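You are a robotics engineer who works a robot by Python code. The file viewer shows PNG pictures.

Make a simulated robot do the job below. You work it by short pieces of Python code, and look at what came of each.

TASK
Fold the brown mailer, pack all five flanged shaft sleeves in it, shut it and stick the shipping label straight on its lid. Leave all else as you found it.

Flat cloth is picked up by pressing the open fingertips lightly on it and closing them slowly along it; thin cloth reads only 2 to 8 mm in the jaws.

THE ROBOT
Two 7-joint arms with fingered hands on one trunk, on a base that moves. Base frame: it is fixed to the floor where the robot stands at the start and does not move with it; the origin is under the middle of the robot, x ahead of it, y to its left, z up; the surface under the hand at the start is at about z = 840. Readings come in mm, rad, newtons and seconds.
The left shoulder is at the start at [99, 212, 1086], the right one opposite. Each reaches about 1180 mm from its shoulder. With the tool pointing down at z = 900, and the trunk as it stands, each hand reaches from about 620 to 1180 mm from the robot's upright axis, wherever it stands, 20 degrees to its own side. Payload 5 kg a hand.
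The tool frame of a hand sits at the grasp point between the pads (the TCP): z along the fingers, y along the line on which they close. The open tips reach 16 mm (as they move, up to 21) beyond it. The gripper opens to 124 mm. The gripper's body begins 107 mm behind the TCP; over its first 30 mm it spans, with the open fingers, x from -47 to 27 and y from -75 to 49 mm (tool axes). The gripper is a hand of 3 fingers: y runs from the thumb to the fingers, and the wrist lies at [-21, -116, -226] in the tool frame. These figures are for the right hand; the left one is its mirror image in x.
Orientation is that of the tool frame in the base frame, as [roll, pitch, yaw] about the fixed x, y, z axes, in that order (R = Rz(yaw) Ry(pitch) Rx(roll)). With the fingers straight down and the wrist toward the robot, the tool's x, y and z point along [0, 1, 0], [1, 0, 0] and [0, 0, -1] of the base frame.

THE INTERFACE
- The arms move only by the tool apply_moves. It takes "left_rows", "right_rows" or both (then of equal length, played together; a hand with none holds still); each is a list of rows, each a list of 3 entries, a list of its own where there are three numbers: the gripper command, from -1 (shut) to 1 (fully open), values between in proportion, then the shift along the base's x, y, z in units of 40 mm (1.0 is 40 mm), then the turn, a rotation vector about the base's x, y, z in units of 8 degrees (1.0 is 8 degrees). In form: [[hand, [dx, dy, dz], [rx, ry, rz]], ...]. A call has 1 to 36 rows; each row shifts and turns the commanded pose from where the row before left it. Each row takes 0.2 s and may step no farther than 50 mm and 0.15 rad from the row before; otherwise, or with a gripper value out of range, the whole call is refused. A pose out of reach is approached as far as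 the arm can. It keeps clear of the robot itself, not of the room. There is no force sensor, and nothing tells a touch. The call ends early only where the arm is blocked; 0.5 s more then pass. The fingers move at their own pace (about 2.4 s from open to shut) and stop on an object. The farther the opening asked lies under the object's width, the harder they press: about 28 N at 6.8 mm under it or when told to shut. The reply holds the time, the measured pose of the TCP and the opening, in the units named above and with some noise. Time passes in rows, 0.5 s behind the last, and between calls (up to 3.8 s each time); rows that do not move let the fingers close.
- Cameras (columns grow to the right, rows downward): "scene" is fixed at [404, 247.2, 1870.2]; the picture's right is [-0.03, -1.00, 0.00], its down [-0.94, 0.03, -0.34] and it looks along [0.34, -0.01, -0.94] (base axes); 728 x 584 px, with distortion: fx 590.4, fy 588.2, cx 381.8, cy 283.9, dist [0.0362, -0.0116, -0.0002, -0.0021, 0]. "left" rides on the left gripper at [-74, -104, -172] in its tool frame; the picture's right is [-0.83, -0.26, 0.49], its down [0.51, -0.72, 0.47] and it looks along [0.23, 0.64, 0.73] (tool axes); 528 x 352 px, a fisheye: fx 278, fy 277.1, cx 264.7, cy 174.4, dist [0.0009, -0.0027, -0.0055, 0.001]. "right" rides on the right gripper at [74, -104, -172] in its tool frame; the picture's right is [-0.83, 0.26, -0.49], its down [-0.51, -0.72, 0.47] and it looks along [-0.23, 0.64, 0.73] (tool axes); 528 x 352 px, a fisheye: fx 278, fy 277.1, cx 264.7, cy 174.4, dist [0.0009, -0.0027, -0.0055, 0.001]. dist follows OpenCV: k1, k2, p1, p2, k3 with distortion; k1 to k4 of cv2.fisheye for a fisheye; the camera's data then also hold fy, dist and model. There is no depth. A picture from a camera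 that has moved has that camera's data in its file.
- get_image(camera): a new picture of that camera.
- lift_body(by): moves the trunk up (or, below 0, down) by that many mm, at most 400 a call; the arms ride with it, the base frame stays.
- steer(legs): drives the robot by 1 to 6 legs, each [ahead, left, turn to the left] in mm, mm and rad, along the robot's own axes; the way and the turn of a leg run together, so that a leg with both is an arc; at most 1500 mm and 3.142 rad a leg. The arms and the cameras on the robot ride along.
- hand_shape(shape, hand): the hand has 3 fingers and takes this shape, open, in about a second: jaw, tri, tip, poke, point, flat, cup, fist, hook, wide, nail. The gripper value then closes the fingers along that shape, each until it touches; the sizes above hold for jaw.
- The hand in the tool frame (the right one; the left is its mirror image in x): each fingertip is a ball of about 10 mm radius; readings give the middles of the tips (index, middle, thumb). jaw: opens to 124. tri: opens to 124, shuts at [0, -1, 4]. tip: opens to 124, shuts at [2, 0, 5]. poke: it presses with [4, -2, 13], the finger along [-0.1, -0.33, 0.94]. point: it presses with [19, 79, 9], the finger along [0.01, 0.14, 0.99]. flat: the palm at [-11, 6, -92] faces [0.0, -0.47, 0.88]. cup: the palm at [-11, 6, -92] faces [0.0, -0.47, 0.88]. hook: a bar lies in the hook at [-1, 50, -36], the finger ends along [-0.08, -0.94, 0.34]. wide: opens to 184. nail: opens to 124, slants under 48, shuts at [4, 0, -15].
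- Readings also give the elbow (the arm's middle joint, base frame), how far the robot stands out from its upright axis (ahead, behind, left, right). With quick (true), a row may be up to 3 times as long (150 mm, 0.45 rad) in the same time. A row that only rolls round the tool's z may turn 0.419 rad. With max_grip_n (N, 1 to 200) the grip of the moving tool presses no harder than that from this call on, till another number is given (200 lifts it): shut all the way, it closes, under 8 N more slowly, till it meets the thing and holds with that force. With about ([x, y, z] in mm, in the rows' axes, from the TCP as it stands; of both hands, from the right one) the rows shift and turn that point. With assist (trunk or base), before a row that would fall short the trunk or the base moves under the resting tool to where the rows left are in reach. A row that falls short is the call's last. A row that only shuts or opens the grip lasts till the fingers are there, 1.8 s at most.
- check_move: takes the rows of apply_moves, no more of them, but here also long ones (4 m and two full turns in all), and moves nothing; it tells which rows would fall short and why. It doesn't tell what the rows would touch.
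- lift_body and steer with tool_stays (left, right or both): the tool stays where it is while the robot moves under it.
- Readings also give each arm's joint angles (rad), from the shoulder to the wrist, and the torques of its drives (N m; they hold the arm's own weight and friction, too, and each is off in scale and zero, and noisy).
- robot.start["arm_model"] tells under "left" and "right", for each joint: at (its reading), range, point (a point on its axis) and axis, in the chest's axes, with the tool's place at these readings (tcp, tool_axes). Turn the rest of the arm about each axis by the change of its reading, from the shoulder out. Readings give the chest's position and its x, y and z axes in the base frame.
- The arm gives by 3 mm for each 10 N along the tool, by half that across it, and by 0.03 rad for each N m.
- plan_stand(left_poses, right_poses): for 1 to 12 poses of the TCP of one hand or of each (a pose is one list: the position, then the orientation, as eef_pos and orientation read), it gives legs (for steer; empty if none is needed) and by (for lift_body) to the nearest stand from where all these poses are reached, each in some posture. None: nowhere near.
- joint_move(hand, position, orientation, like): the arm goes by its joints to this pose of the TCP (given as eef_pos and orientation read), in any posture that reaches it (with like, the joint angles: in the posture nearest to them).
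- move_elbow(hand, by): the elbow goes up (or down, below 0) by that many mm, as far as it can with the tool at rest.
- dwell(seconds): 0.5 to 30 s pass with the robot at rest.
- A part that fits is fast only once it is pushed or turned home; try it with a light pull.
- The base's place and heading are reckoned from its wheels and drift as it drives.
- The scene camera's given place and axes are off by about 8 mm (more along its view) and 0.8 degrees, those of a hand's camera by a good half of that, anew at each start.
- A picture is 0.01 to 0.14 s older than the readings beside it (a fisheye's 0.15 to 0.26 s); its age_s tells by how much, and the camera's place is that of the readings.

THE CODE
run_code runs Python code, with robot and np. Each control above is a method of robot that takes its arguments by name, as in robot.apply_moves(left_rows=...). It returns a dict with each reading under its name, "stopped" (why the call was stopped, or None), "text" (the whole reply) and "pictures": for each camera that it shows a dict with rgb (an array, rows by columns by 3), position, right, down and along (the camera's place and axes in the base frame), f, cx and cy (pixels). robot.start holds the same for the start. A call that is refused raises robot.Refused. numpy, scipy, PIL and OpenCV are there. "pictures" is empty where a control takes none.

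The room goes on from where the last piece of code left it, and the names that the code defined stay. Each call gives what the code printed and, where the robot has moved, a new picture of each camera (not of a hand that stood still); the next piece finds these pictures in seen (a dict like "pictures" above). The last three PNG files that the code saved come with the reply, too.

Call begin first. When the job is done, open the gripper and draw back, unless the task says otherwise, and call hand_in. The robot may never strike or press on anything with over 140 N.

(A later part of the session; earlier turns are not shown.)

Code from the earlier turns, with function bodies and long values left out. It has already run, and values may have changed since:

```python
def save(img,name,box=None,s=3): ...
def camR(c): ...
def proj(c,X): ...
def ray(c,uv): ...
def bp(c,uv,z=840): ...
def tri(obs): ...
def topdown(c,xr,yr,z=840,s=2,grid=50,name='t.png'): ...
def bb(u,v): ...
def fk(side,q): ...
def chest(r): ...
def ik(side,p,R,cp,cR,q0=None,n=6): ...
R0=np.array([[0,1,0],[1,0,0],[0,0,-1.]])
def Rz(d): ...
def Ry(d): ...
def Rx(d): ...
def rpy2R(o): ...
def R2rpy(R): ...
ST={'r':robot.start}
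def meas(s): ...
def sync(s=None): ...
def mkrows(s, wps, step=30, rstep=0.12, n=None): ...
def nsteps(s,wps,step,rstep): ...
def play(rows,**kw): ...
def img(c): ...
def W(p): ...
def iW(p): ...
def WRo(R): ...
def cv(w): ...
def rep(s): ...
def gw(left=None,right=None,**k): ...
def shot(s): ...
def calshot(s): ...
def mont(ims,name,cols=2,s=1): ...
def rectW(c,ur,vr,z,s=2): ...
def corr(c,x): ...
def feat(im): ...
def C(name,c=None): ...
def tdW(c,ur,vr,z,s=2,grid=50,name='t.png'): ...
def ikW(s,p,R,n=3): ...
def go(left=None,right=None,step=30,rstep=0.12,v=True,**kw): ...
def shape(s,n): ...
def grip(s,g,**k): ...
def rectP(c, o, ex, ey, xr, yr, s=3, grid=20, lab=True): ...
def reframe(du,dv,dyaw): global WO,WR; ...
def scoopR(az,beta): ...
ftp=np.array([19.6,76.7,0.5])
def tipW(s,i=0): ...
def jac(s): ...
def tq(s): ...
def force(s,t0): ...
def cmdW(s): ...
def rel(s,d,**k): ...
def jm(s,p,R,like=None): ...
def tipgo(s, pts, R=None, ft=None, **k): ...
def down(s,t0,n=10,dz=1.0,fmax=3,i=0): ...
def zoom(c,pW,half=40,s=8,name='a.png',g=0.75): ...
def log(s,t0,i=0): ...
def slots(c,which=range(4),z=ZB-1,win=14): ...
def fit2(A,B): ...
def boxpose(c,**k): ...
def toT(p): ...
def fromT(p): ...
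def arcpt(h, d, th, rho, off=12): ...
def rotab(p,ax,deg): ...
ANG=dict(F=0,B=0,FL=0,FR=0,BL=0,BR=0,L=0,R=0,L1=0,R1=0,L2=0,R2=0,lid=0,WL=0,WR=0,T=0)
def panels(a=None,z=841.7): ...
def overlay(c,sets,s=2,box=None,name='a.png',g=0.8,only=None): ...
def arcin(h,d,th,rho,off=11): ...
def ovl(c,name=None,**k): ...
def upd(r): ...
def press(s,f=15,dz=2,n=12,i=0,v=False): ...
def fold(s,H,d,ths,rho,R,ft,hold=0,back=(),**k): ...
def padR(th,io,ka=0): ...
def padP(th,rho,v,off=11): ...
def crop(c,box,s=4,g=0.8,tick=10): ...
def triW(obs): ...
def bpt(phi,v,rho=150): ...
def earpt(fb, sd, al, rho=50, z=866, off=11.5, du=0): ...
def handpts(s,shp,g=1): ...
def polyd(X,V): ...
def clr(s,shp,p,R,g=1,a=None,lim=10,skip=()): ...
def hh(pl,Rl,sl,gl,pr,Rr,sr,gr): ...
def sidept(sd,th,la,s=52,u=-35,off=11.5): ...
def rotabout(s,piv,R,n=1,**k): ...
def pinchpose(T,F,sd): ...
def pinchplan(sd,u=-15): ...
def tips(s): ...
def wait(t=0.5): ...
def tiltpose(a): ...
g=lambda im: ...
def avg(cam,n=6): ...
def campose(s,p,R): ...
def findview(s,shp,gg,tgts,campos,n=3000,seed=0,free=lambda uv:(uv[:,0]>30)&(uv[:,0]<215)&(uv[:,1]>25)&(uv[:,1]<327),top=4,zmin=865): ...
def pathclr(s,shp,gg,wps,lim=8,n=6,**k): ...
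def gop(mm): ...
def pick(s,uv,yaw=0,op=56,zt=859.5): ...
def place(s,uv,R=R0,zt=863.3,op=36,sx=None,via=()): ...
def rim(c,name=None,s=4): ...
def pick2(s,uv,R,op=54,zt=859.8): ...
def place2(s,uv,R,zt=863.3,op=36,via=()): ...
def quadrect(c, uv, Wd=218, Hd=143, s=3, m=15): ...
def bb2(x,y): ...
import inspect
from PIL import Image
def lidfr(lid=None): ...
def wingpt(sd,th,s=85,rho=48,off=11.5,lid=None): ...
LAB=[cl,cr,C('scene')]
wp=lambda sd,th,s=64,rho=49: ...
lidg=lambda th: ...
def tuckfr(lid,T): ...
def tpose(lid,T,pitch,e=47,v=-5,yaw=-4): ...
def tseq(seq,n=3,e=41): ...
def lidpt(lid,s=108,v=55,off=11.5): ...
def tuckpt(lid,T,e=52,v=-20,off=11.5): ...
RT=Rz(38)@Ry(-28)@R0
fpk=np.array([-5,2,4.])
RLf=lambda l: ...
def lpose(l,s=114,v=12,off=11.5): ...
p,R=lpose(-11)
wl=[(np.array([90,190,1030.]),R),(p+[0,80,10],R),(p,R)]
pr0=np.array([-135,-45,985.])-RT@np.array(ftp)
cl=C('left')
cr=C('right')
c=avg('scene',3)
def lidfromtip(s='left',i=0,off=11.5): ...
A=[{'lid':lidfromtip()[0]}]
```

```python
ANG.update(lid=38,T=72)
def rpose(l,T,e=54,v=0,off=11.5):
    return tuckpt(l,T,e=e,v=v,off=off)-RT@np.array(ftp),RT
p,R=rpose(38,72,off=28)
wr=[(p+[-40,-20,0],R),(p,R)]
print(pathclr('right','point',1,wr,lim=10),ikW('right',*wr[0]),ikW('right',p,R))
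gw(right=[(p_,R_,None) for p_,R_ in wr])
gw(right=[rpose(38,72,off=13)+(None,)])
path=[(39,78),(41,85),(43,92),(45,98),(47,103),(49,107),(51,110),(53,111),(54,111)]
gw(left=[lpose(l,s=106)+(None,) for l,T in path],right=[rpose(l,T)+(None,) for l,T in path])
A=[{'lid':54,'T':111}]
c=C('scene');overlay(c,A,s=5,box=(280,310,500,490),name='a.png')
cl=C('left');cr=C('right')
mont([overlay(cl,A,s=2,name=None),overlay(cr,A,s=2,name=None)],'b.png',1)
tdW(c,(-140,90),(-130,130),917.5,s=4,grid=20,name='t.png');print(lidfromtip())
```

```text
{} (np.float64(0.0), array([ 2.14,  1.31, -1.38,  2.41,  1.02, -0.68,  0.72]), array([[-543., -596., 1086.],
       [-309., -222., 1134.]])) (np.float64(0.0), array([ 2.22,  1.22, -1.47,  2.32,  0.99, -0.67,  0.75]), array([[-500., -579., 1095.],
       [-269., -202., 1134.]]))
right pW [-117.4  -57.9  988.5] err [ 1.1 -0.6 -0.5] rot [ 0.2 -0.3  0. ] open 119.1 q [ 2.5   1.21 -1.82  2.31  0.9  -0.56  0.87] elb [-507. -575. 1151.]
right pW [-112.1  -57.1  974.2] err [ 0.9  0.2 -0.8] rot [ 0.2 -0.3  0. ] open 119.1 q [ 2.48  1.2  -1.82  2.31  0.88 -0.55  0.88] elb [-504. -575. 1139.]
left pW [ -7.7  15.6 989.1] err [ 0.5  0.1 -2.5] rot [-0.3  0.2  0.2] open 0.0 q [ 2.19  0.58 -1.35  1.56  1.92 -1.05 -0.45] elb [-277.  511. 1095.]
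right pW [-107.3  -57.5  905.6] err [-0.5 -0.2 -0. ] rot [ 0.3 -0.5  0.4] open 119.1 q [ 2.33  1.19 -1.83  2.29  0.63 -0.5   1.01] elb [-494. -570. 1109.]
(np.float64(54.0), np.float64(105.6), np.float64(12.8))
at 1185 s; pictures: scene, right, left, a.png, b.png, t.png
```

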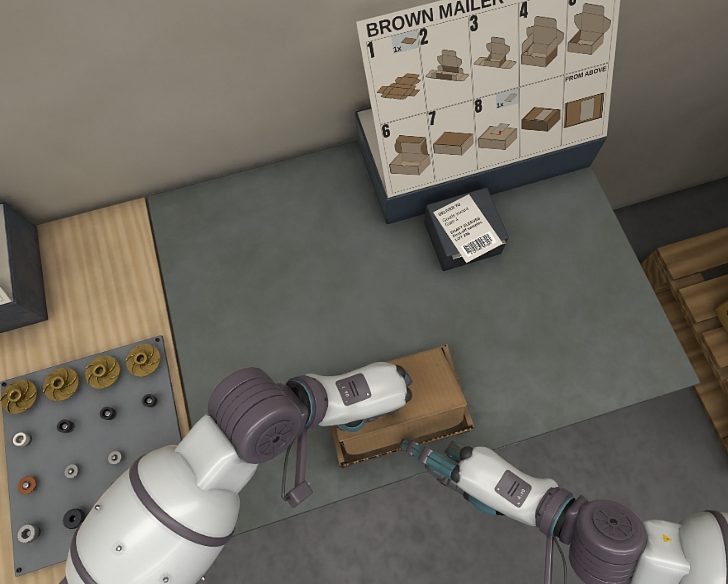

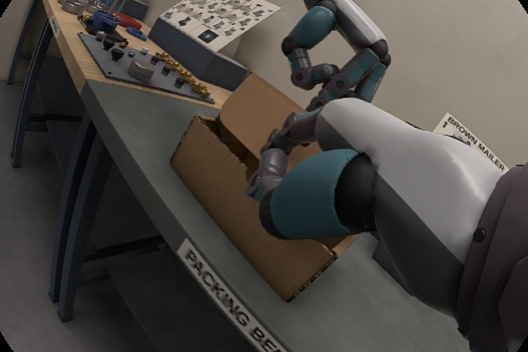

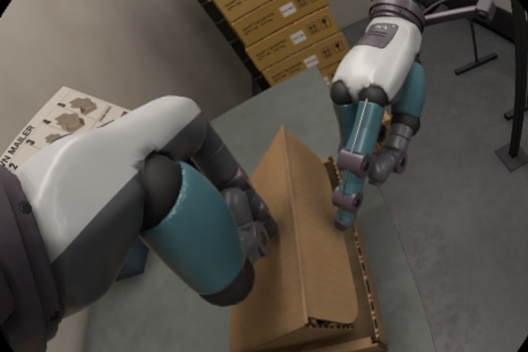

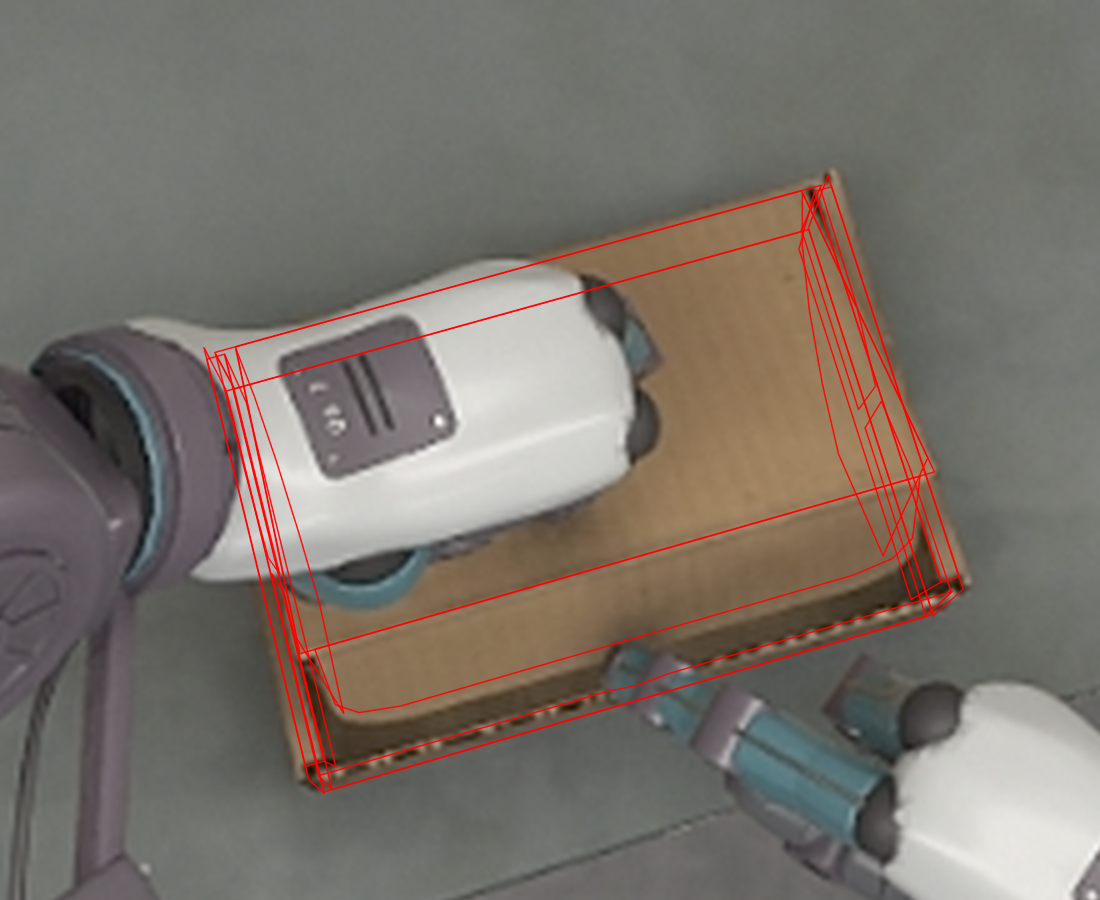

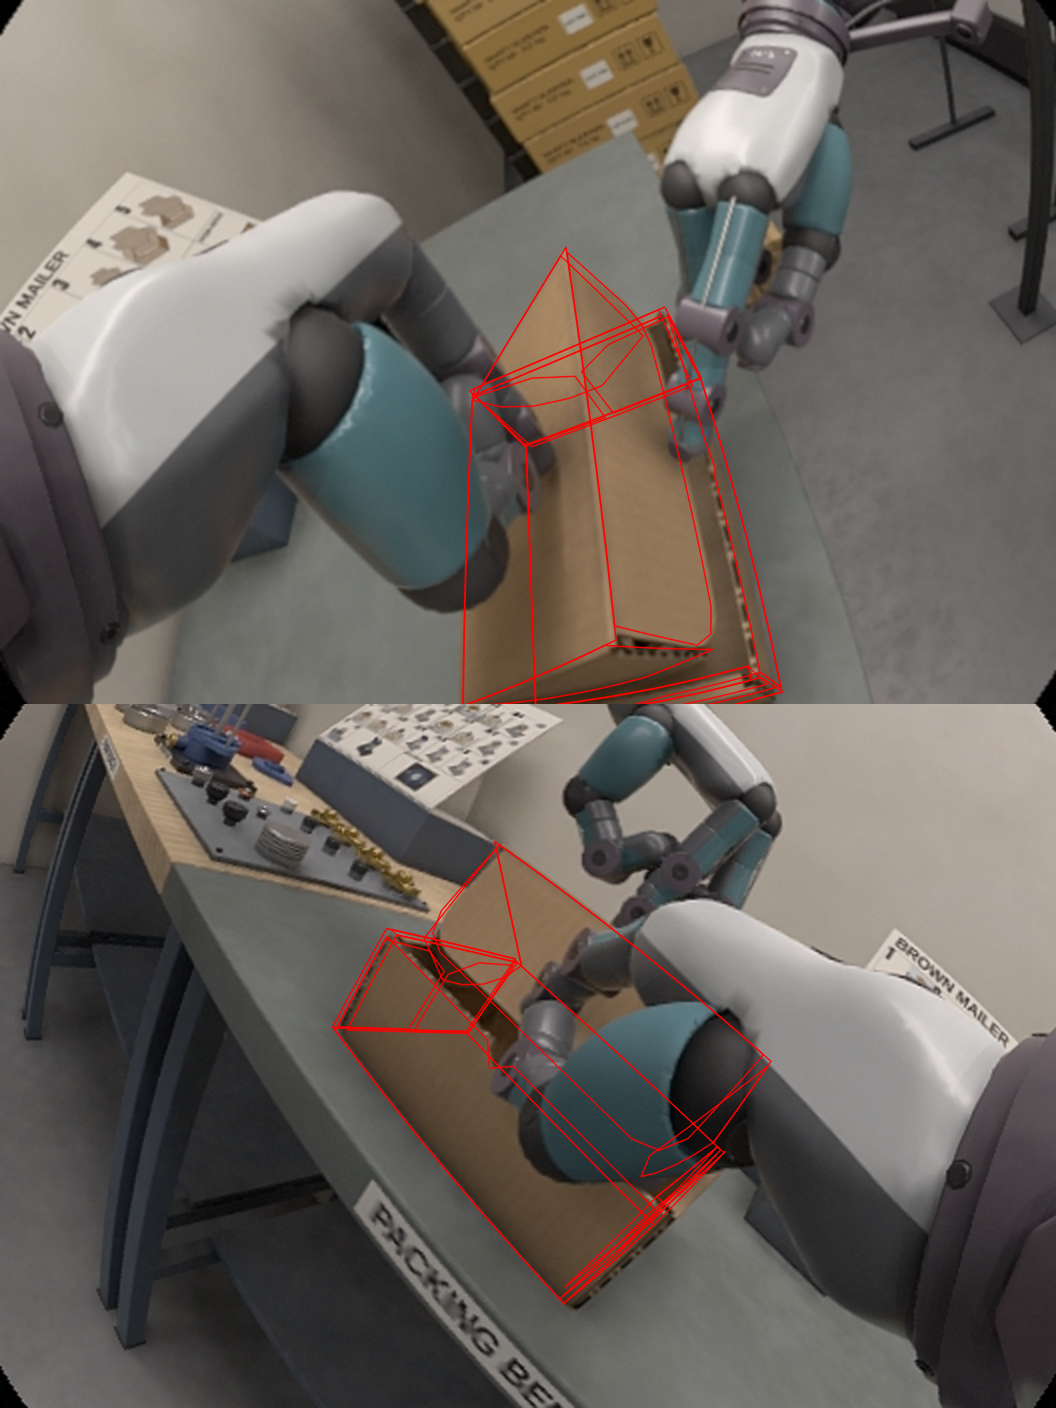

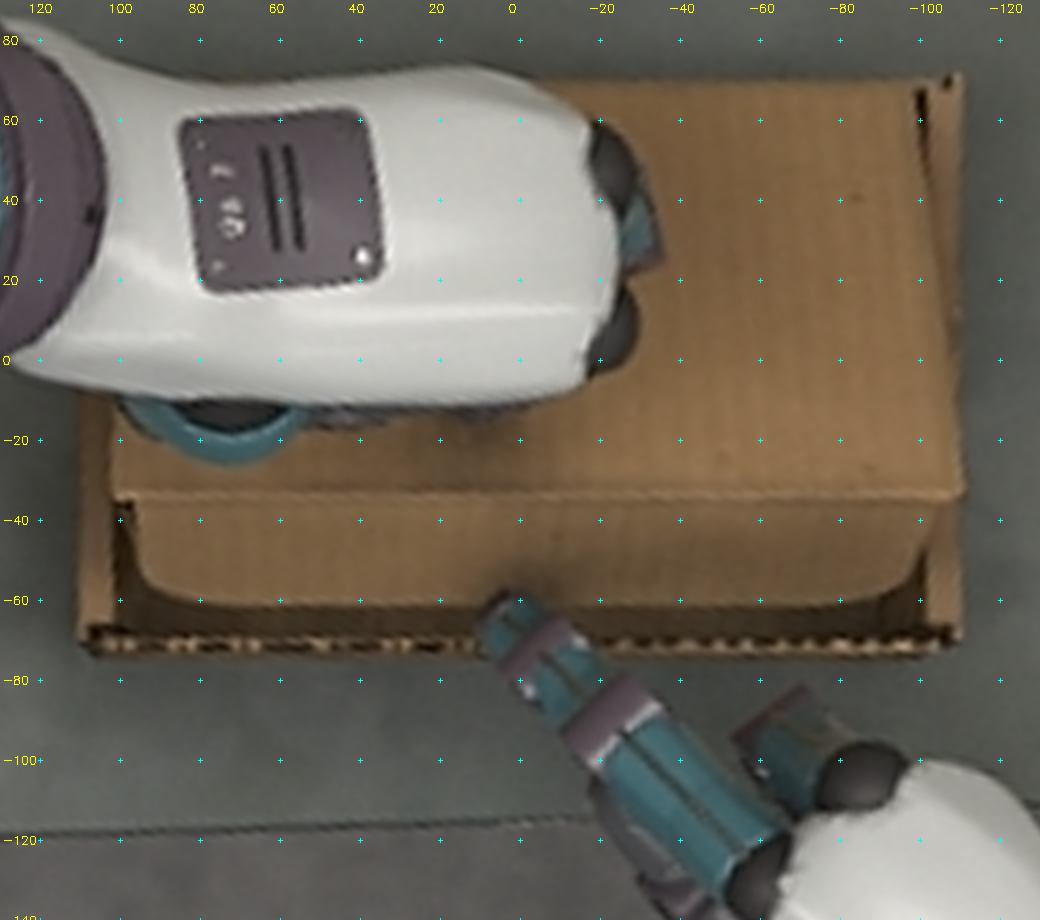

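```python
t0l=tq('left')
gw(left=[lpose(l,s=106)+(None,) for l in (57,60,63,65)],right=[rpose(l,T,e=e)+(None,) for l,T,e in [(57,110,54),(60,109,53),(63,108,48),(65,107,44)]],v=False)
print(np.round(force('left',t0l),1),lidfromtip())
rel('right',[-45,-10,12],v=False)
for ls in [(68,71,74),(77,80,83)]:
    gw(left=[lpose(l,s=106)+(None,) for l in ls],v=False);print(np.round(force('left',t0l),1),lidfromtip())
A=[{'lid':83,'T':95}]
c=C('scene');overlay(c,A,s=5,box=(280,310,500,490),name='a.png')
cl=C('left');cr=C('right')
mont([overlay(cl,A,s=2,name=None),overlay(cr,A,s=2,name=None)],'b.png',1)
```

```text
[0.9 1.3 2.5] (np.float64(64.3), np.float64(104.5), np.float64(9.7))
[-1.8  1.5  2.3] (np.float64(74.2), np.float64(105.6), np.float64(13.9))
[-1.2  1.6  0.9] (np.float64(83.4), np.float64(105.9), np.float64(12.8))
at 1189 s; pictures: scene, right, left, a.png, b.png
```

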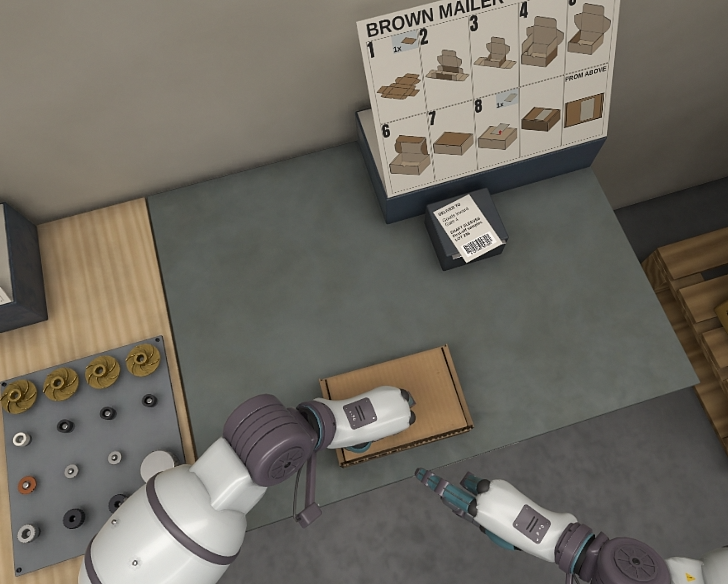

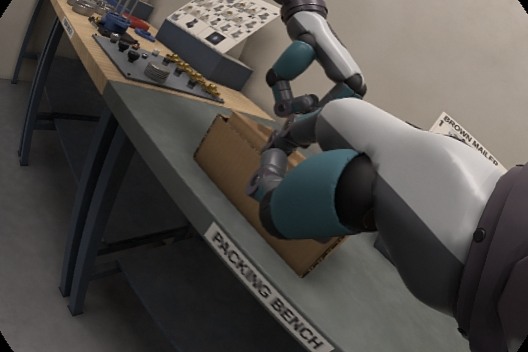

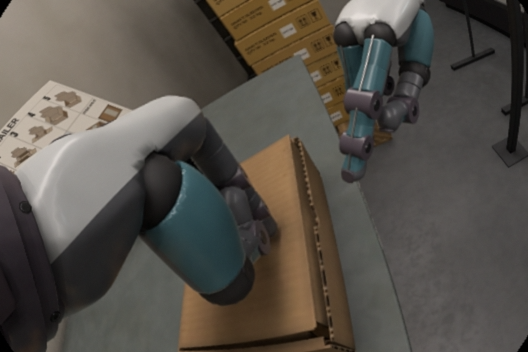

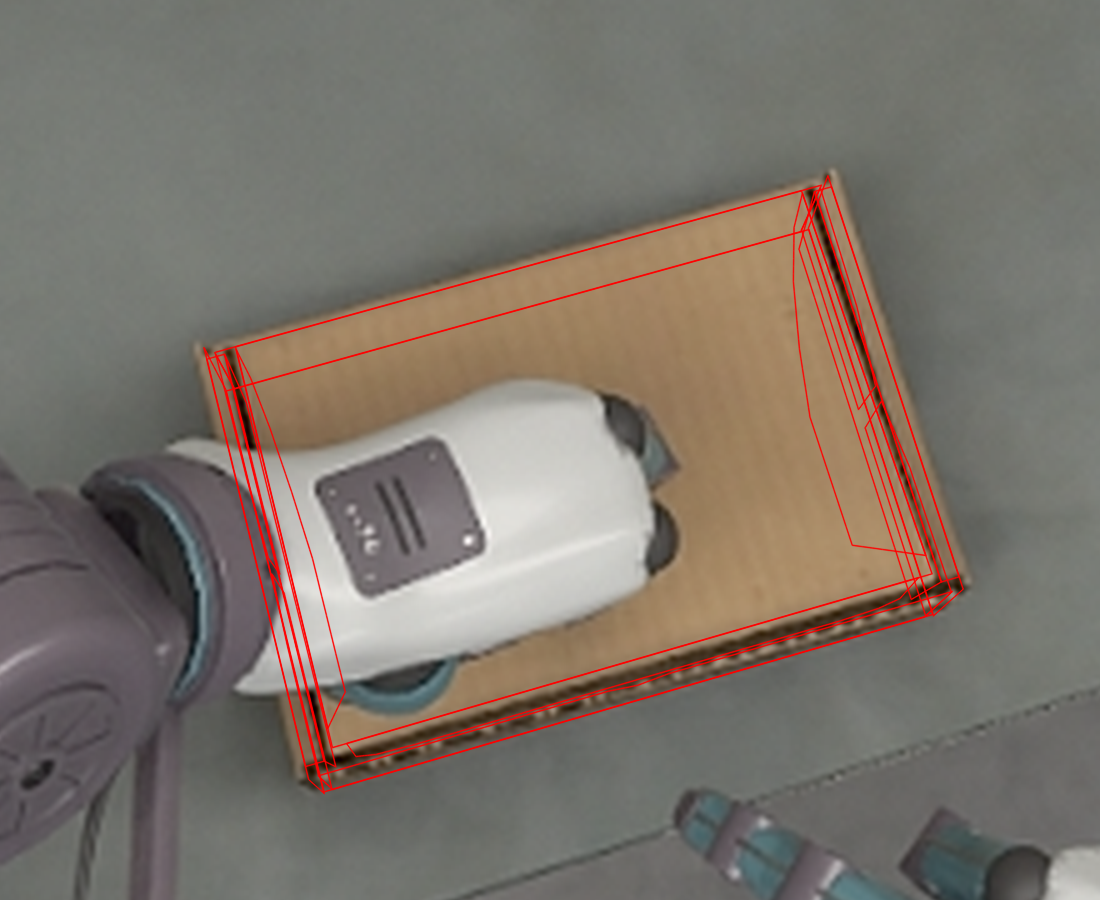

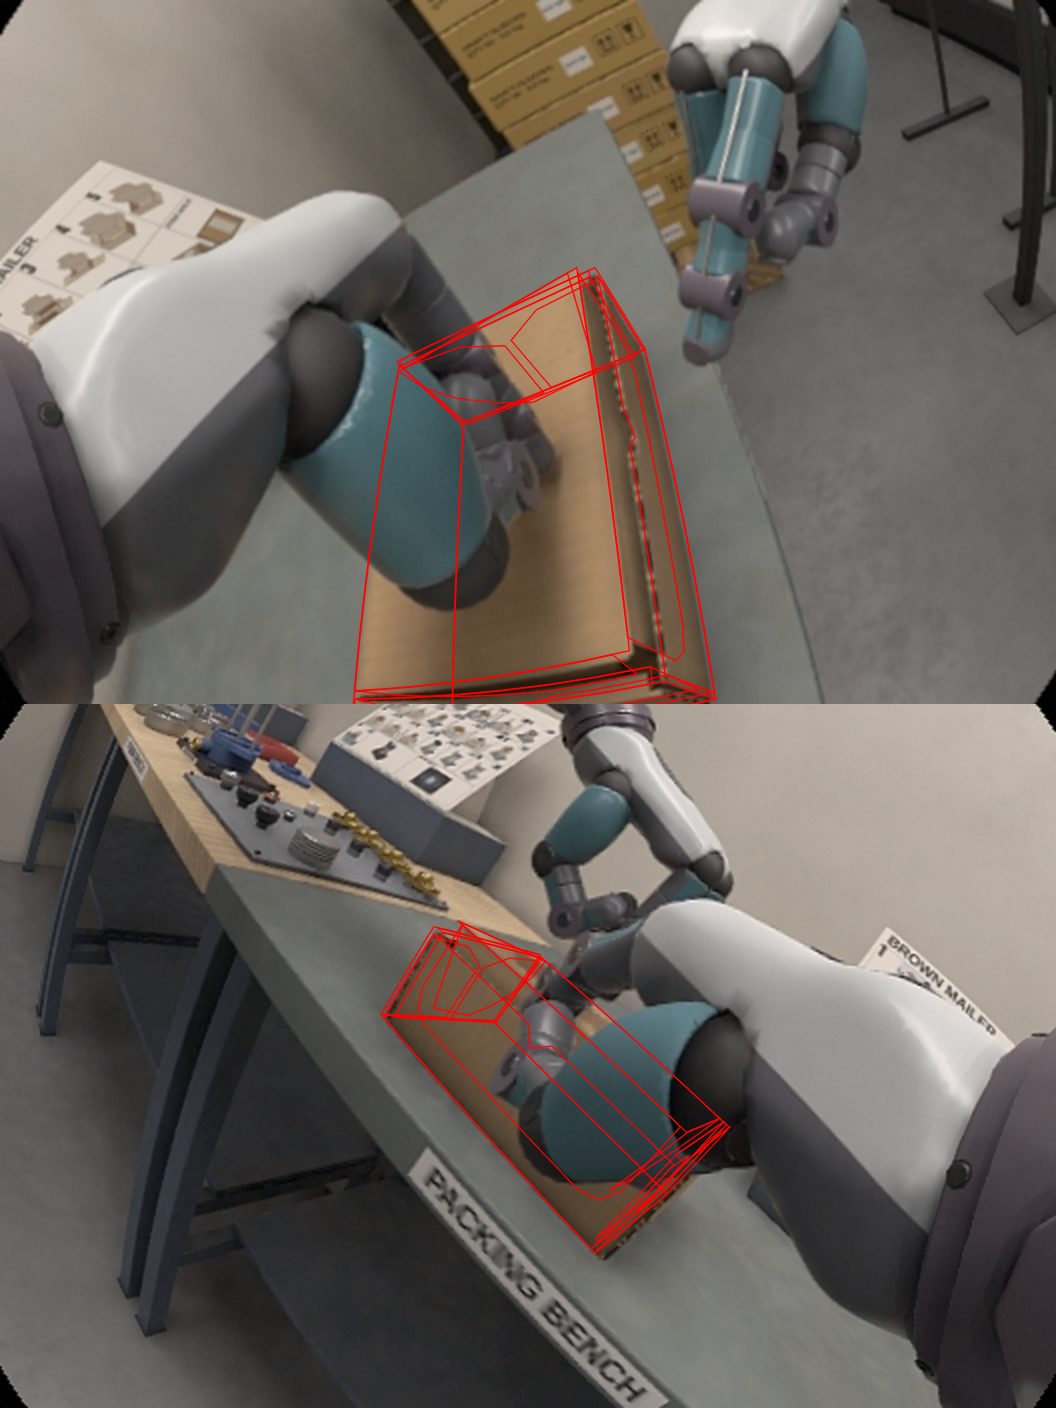

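```python
t0l=tq('left')
for i in range(12):
    rel('left',[0,0,-2],v=False);F=force('left',t0l);print(np.round(tipW('left'),1),lidfromtip(),np.round(F,1))
    if F[2]>9:break
gw(right=[(np.array([-150,-200,1000.]),Rz(30)@R0,None)])
wait(30);wait(30)
print(np.round(tipW('left'),1),lidfromtip(),np.round(force('left',t0l),1))
A=[{'lid':90,'T':88}]
cl=C('left');cr=C('right')
mont([crop(cl,(0,0,528,352),2),crop(cr,(0,0,528,352),2)],'b.png',1)
```

```text
[-33.9  13.5 935.9] (np.float64(83.6), np.float64(103.3), np.float64(13.5)) [ 0.3 -3.3  0.2]
[-34.7  12.5 932. ] (np.float64(85.8), np.float64(103.4), np.float64(12.5)) [ 0.6 -3.1 -0.4]
[-34.7  10.3 929.9] (np.float64(87.0), np.float64(103.1), np.float64(10.3)) [ 2.6 -2.4 -1.1]
[-36.2  16.3 929.2] (np.float64(87.4), np.float64(104.5), np.float64(16.3)) [ 2.6 -3.6 -1. ]
[-36.2  16.1 926.6] (np.float64(88.8), np.float64(104.2), np.float64(16.1)) [ 1.  -1.6 -0.5]
[-34.9  10.1 925.1] (np.float64(89.6), np.float64(102.8), np.float64(10.1)) [-0.5 -1.2  1.1]
[-34.3  10.7 921.8] (np.float64(91.5), np.float64(101.9), np.float64(10.7)) [ 3.2 -2.9  0.4]
[-34.5  12.  923.6] (np.float64(90.5), np.float64(102.2), np.float64(12.0)) [ 2.4 -3.4  2.1]
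[-38.3  19.3 923.4] (np.float64(90.6), np.float64(106.0), np.float64(19.3)) [ 2.9 -5.   4.6]
[-39.1  21.2 923.5] (np.float64(90.5), np.float64(106.9), np.float64(21.2)) [ 1.9 -3.9  5.8]
[-38.9  22.5 922.9] (np.float64(90.8), np.float64(106.6), np.float64(22.5)) [ 3.8 -5.2  7.3]
[-39.   22.7 922.8] (np.float64(90.8), np.float64(106.7), np.float64(22.7)) [ 2.  -4.4 12.6]
right pW [-148.3 -198.4  997.7] err [ 1.7  1.6 -2.3] rot [-0.2 -0.   0.2] open 0.1 q [ 2.64  1.28 -1.74  2.16  1.58 -1.11  0.39] elb [-541. -589. 1155.]
[-39.2  21.8 923.9] (np.float64(90.2), np.float64(106.9), np.float64(21.8)) [ 3.4 -5.  11.1]
at 1259 s; pictures: scene, right, left, b.png
```

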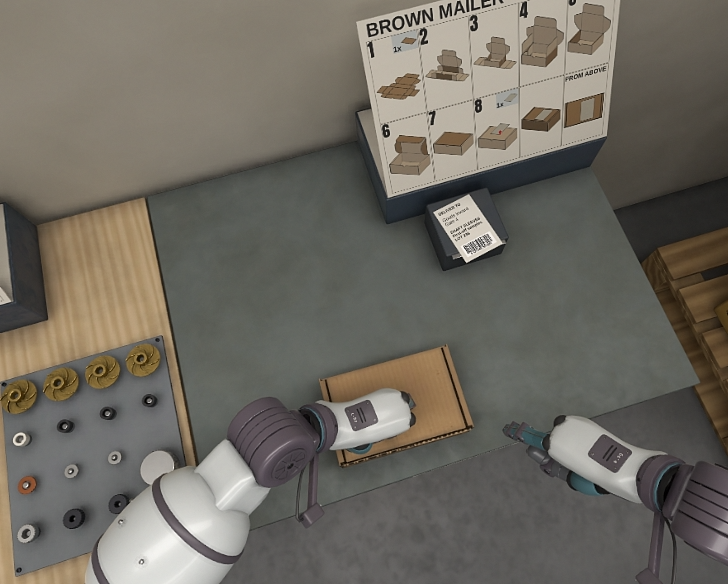

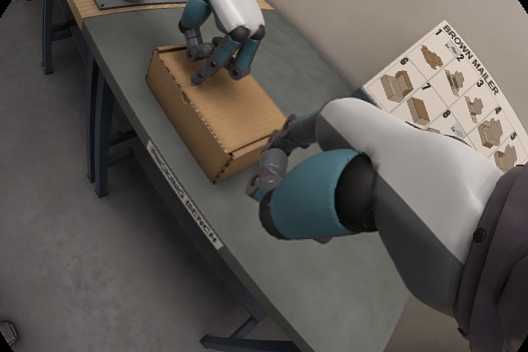

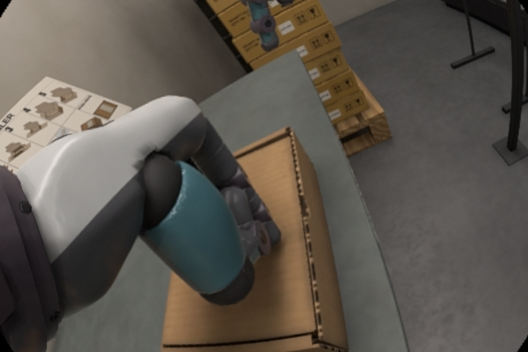

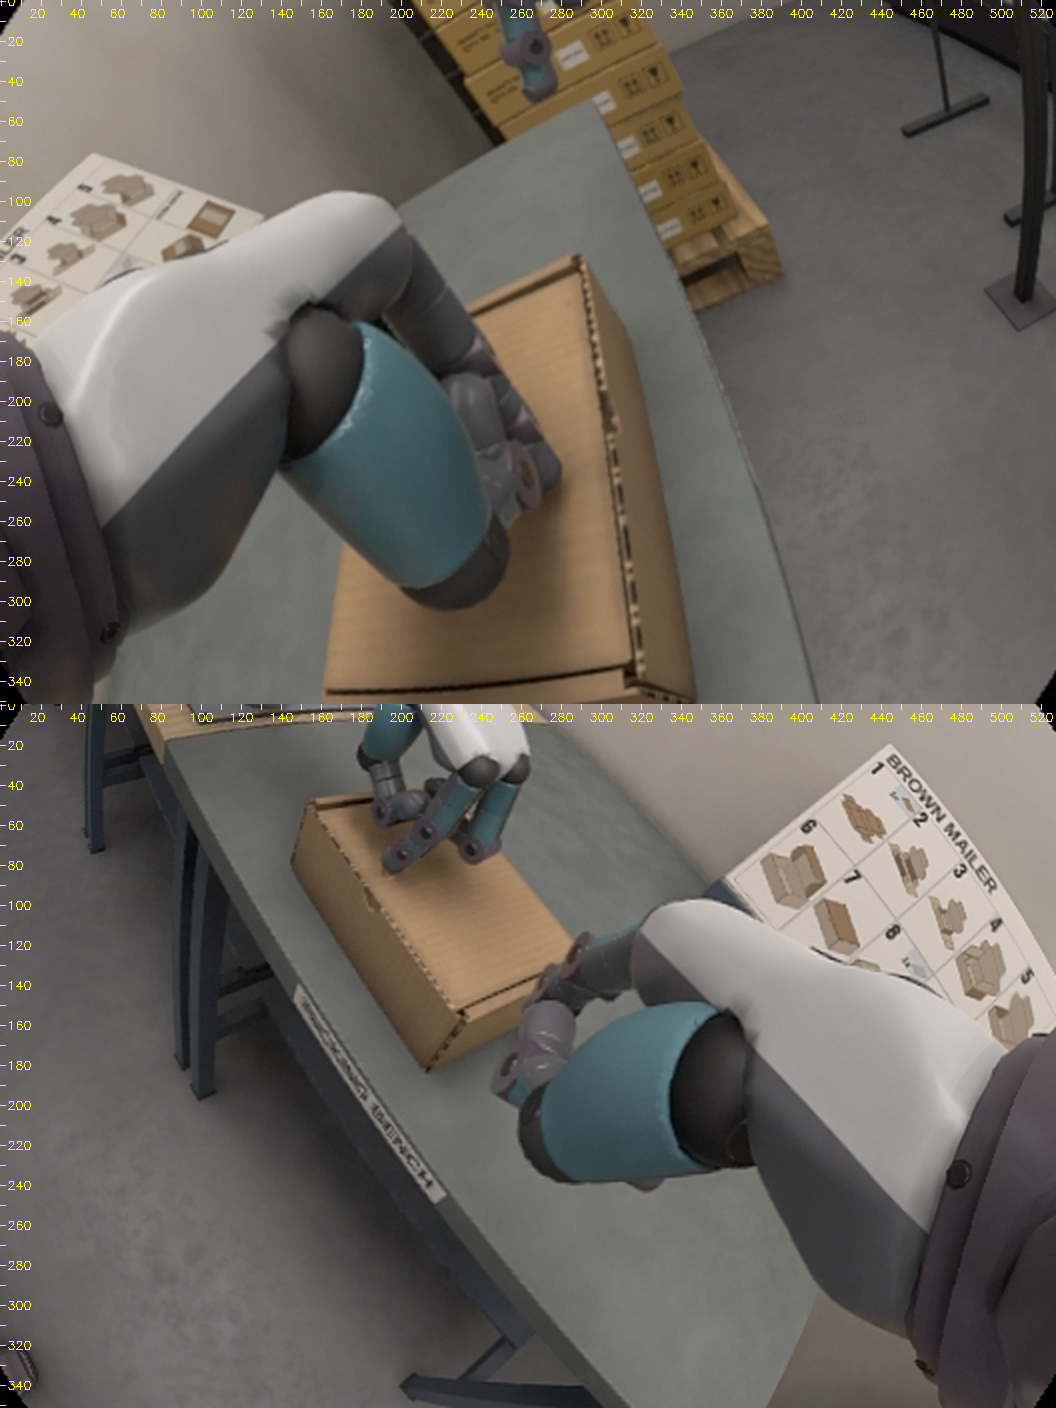

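```python
wait(30)
b0=avg('right',4)
rel('left',[0,0,10],v=False);rel('left',[0,0,25],v=False);rel('left',[0,40,60],v=False)
gw(left=[(np.array([-50,220,1020.]),Rz(-30)@R0,None)])
wait(5)
b1=avg('right',4)
mont([crop(b0,(130,30,300,200),5),crop(b1,(130,30,300,200),5)],'b.png',2)
c=avg('scene',4);Image.fromarray(rim(c)).save('t.png')
overlay(C('left'),[{'lid':89,'T':88}],s=2,name='a.png',only=['lid','F','L','R','L1','R1']);
```

```text
left pW [ -49.6  219.9 1016.9] err [ 0.4 -0.1 -3.1] rot [-0.4 -0.1  0.3] open 0.0 q [ 2.41  0.95 -1.5   1.95  1.46 -1.18  0.55] elb [-390.  650. 1156.]
at 1298 s; pictures: scene, left, b.png, t.png, a.png
```

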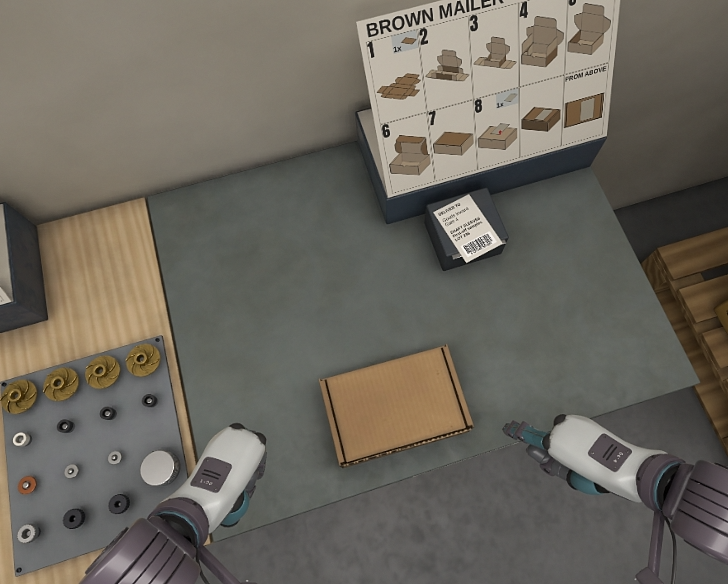

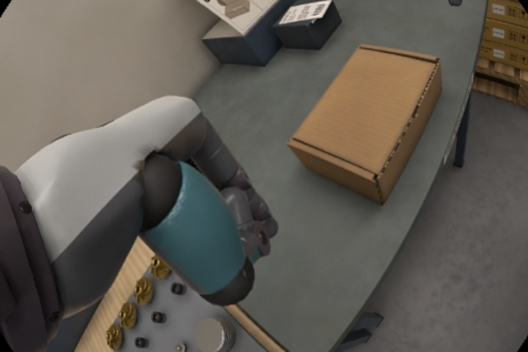

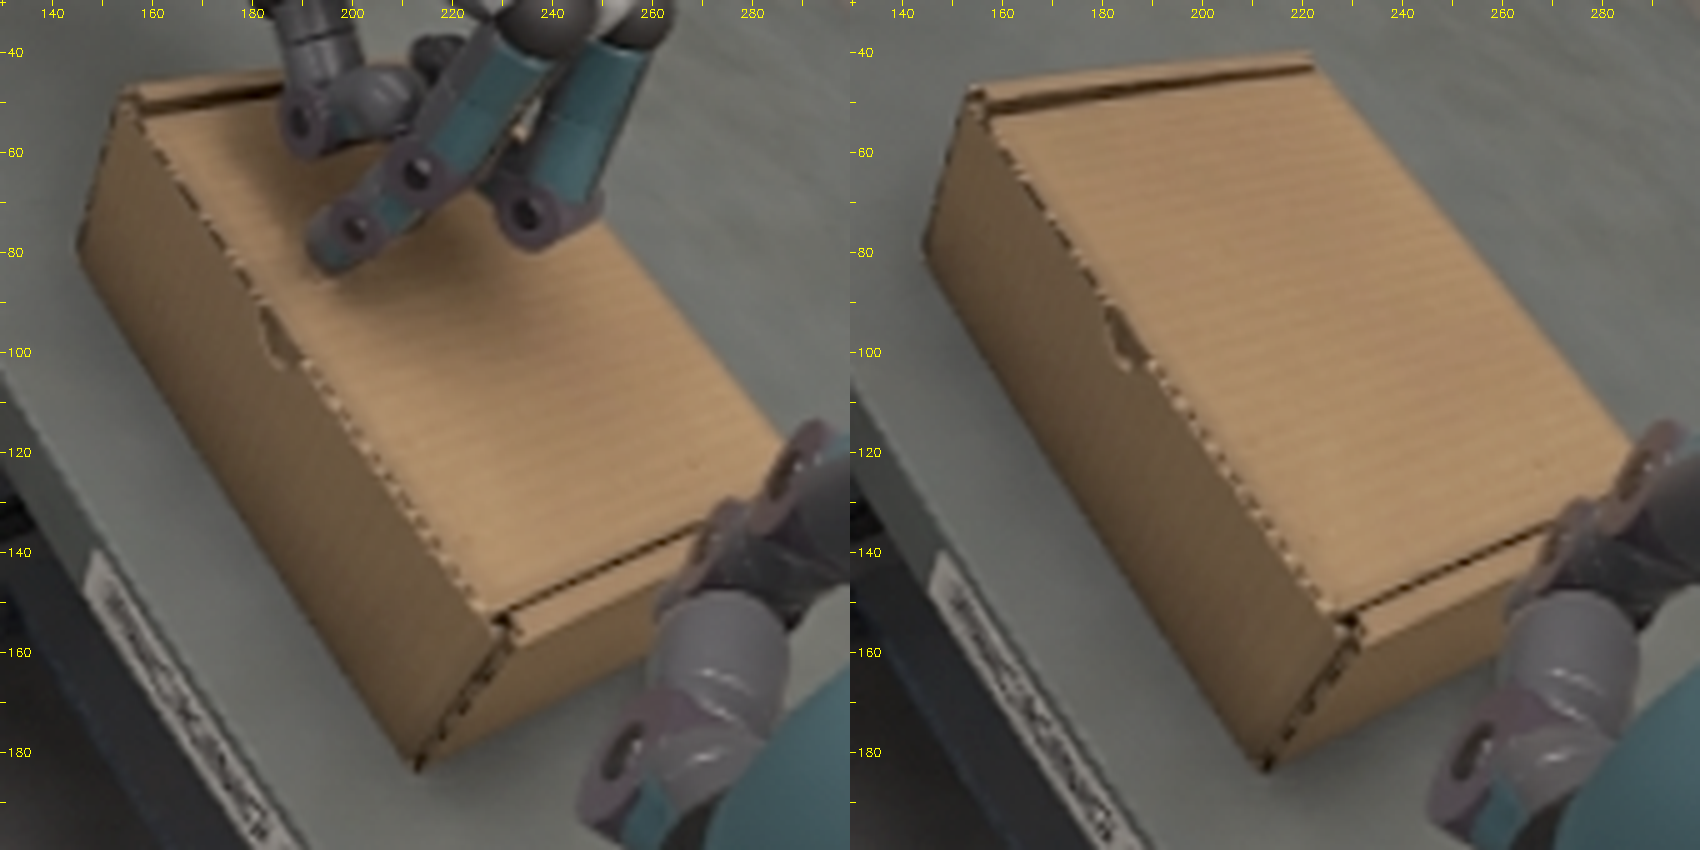

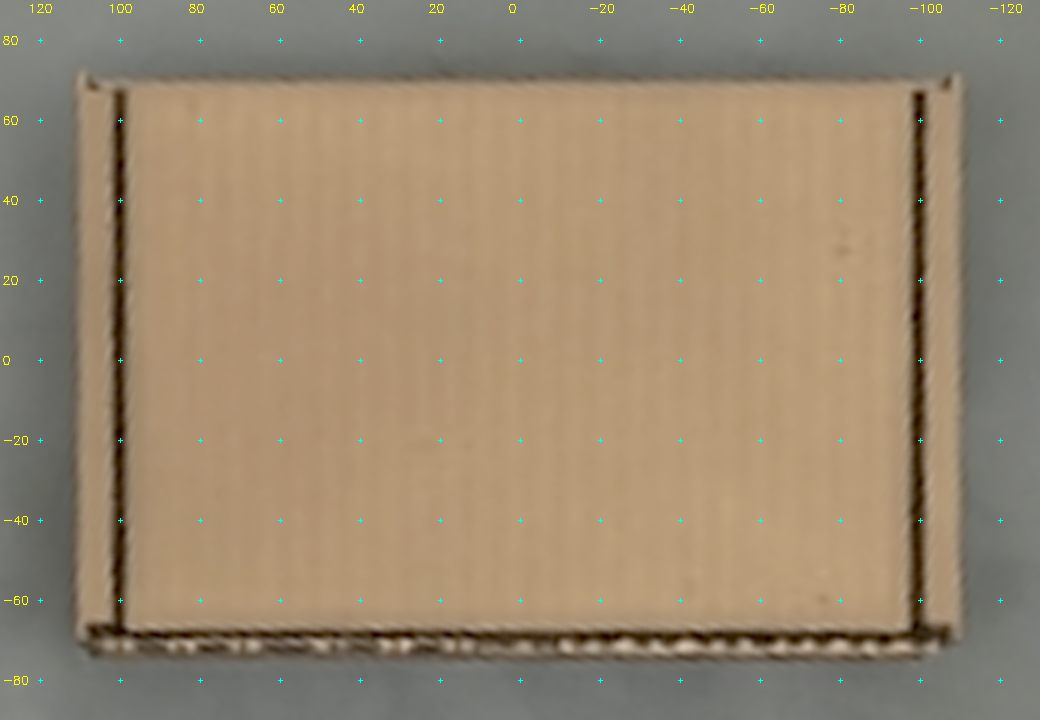

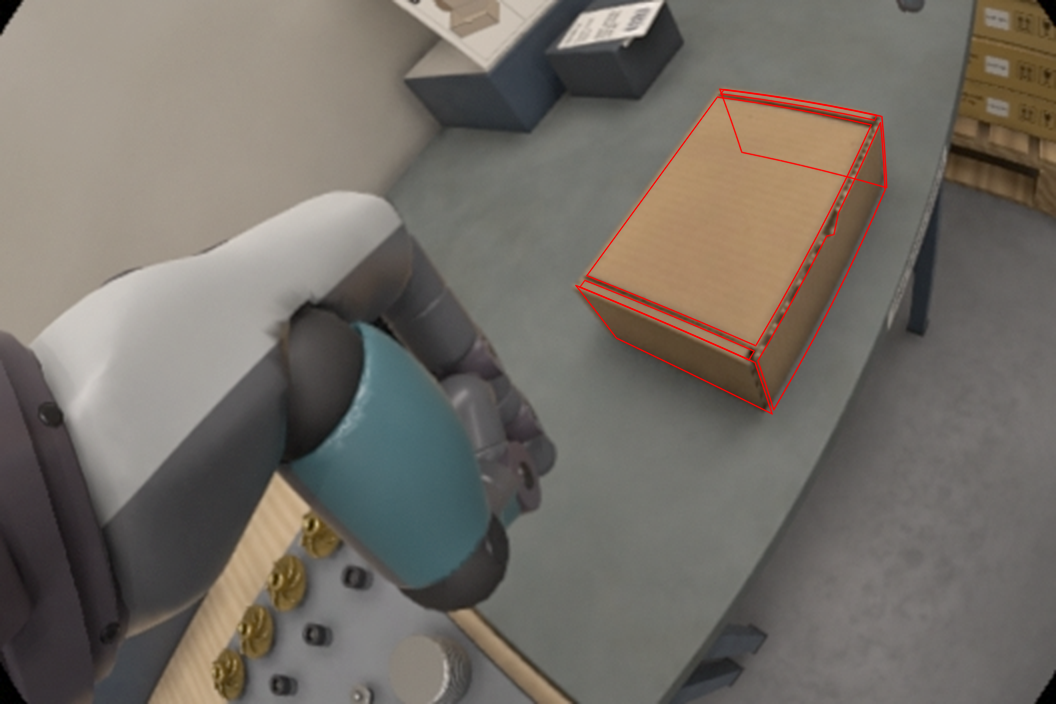

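```python
ANG.update(lid=90,T=88)
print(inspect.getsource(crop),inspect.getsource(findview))
cs=avg('scene',6)
Image.fromarray(crop(cs,(415,175,525,285),9)).save('a.png')
Image.fromarray(crop(LAB[0],(365,65,475,175),9)).save('b.png')
Image.fromarray(crop(LAB[1],(265,235,400,352),8)).save('c.png')
```

```text
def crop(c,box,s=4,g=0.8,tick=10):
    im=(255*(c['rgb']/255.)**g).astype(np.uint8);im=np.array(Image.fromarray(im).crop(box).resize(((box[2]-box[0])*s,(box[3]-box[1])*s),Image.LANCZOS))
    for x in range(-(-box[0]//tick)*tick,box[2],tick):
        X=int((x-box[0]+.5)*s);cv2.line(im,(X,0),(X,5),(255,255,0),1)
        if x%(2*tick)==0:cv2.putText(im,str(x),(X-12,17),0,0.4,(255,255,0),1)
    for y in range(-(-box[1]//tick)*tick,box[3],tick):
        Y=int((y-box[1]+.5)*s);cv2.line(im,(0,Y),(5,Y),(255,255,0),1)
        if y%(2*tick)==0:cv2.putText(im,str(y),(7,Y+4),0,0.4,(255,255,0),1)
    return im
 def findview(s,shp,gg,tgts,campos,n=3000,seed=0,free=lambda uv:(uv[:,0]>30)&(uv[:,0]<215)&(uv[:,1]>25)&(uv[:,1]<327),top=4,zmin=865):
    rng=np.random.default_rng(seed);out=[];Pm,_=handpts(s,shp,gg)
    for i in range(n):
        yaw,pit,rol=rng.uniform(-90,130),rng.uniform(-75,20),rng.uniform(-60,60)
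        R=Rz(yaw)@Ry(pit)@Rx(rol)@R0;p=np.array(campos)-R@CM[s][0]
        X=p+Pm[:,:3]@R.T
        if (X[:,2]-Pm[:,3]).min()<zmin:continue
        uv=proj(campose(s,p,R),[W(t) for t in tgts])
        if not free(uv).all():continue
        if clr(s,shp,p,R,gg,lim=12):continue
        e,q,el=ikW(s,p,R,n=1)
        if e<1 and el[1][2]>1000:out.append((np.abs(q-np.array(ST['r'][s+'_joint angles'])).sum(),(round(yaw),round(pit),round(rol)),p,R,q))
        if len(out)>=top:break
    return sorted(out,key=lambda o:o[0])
at 1298 s; pictures: a.png, b.png, c.png
```

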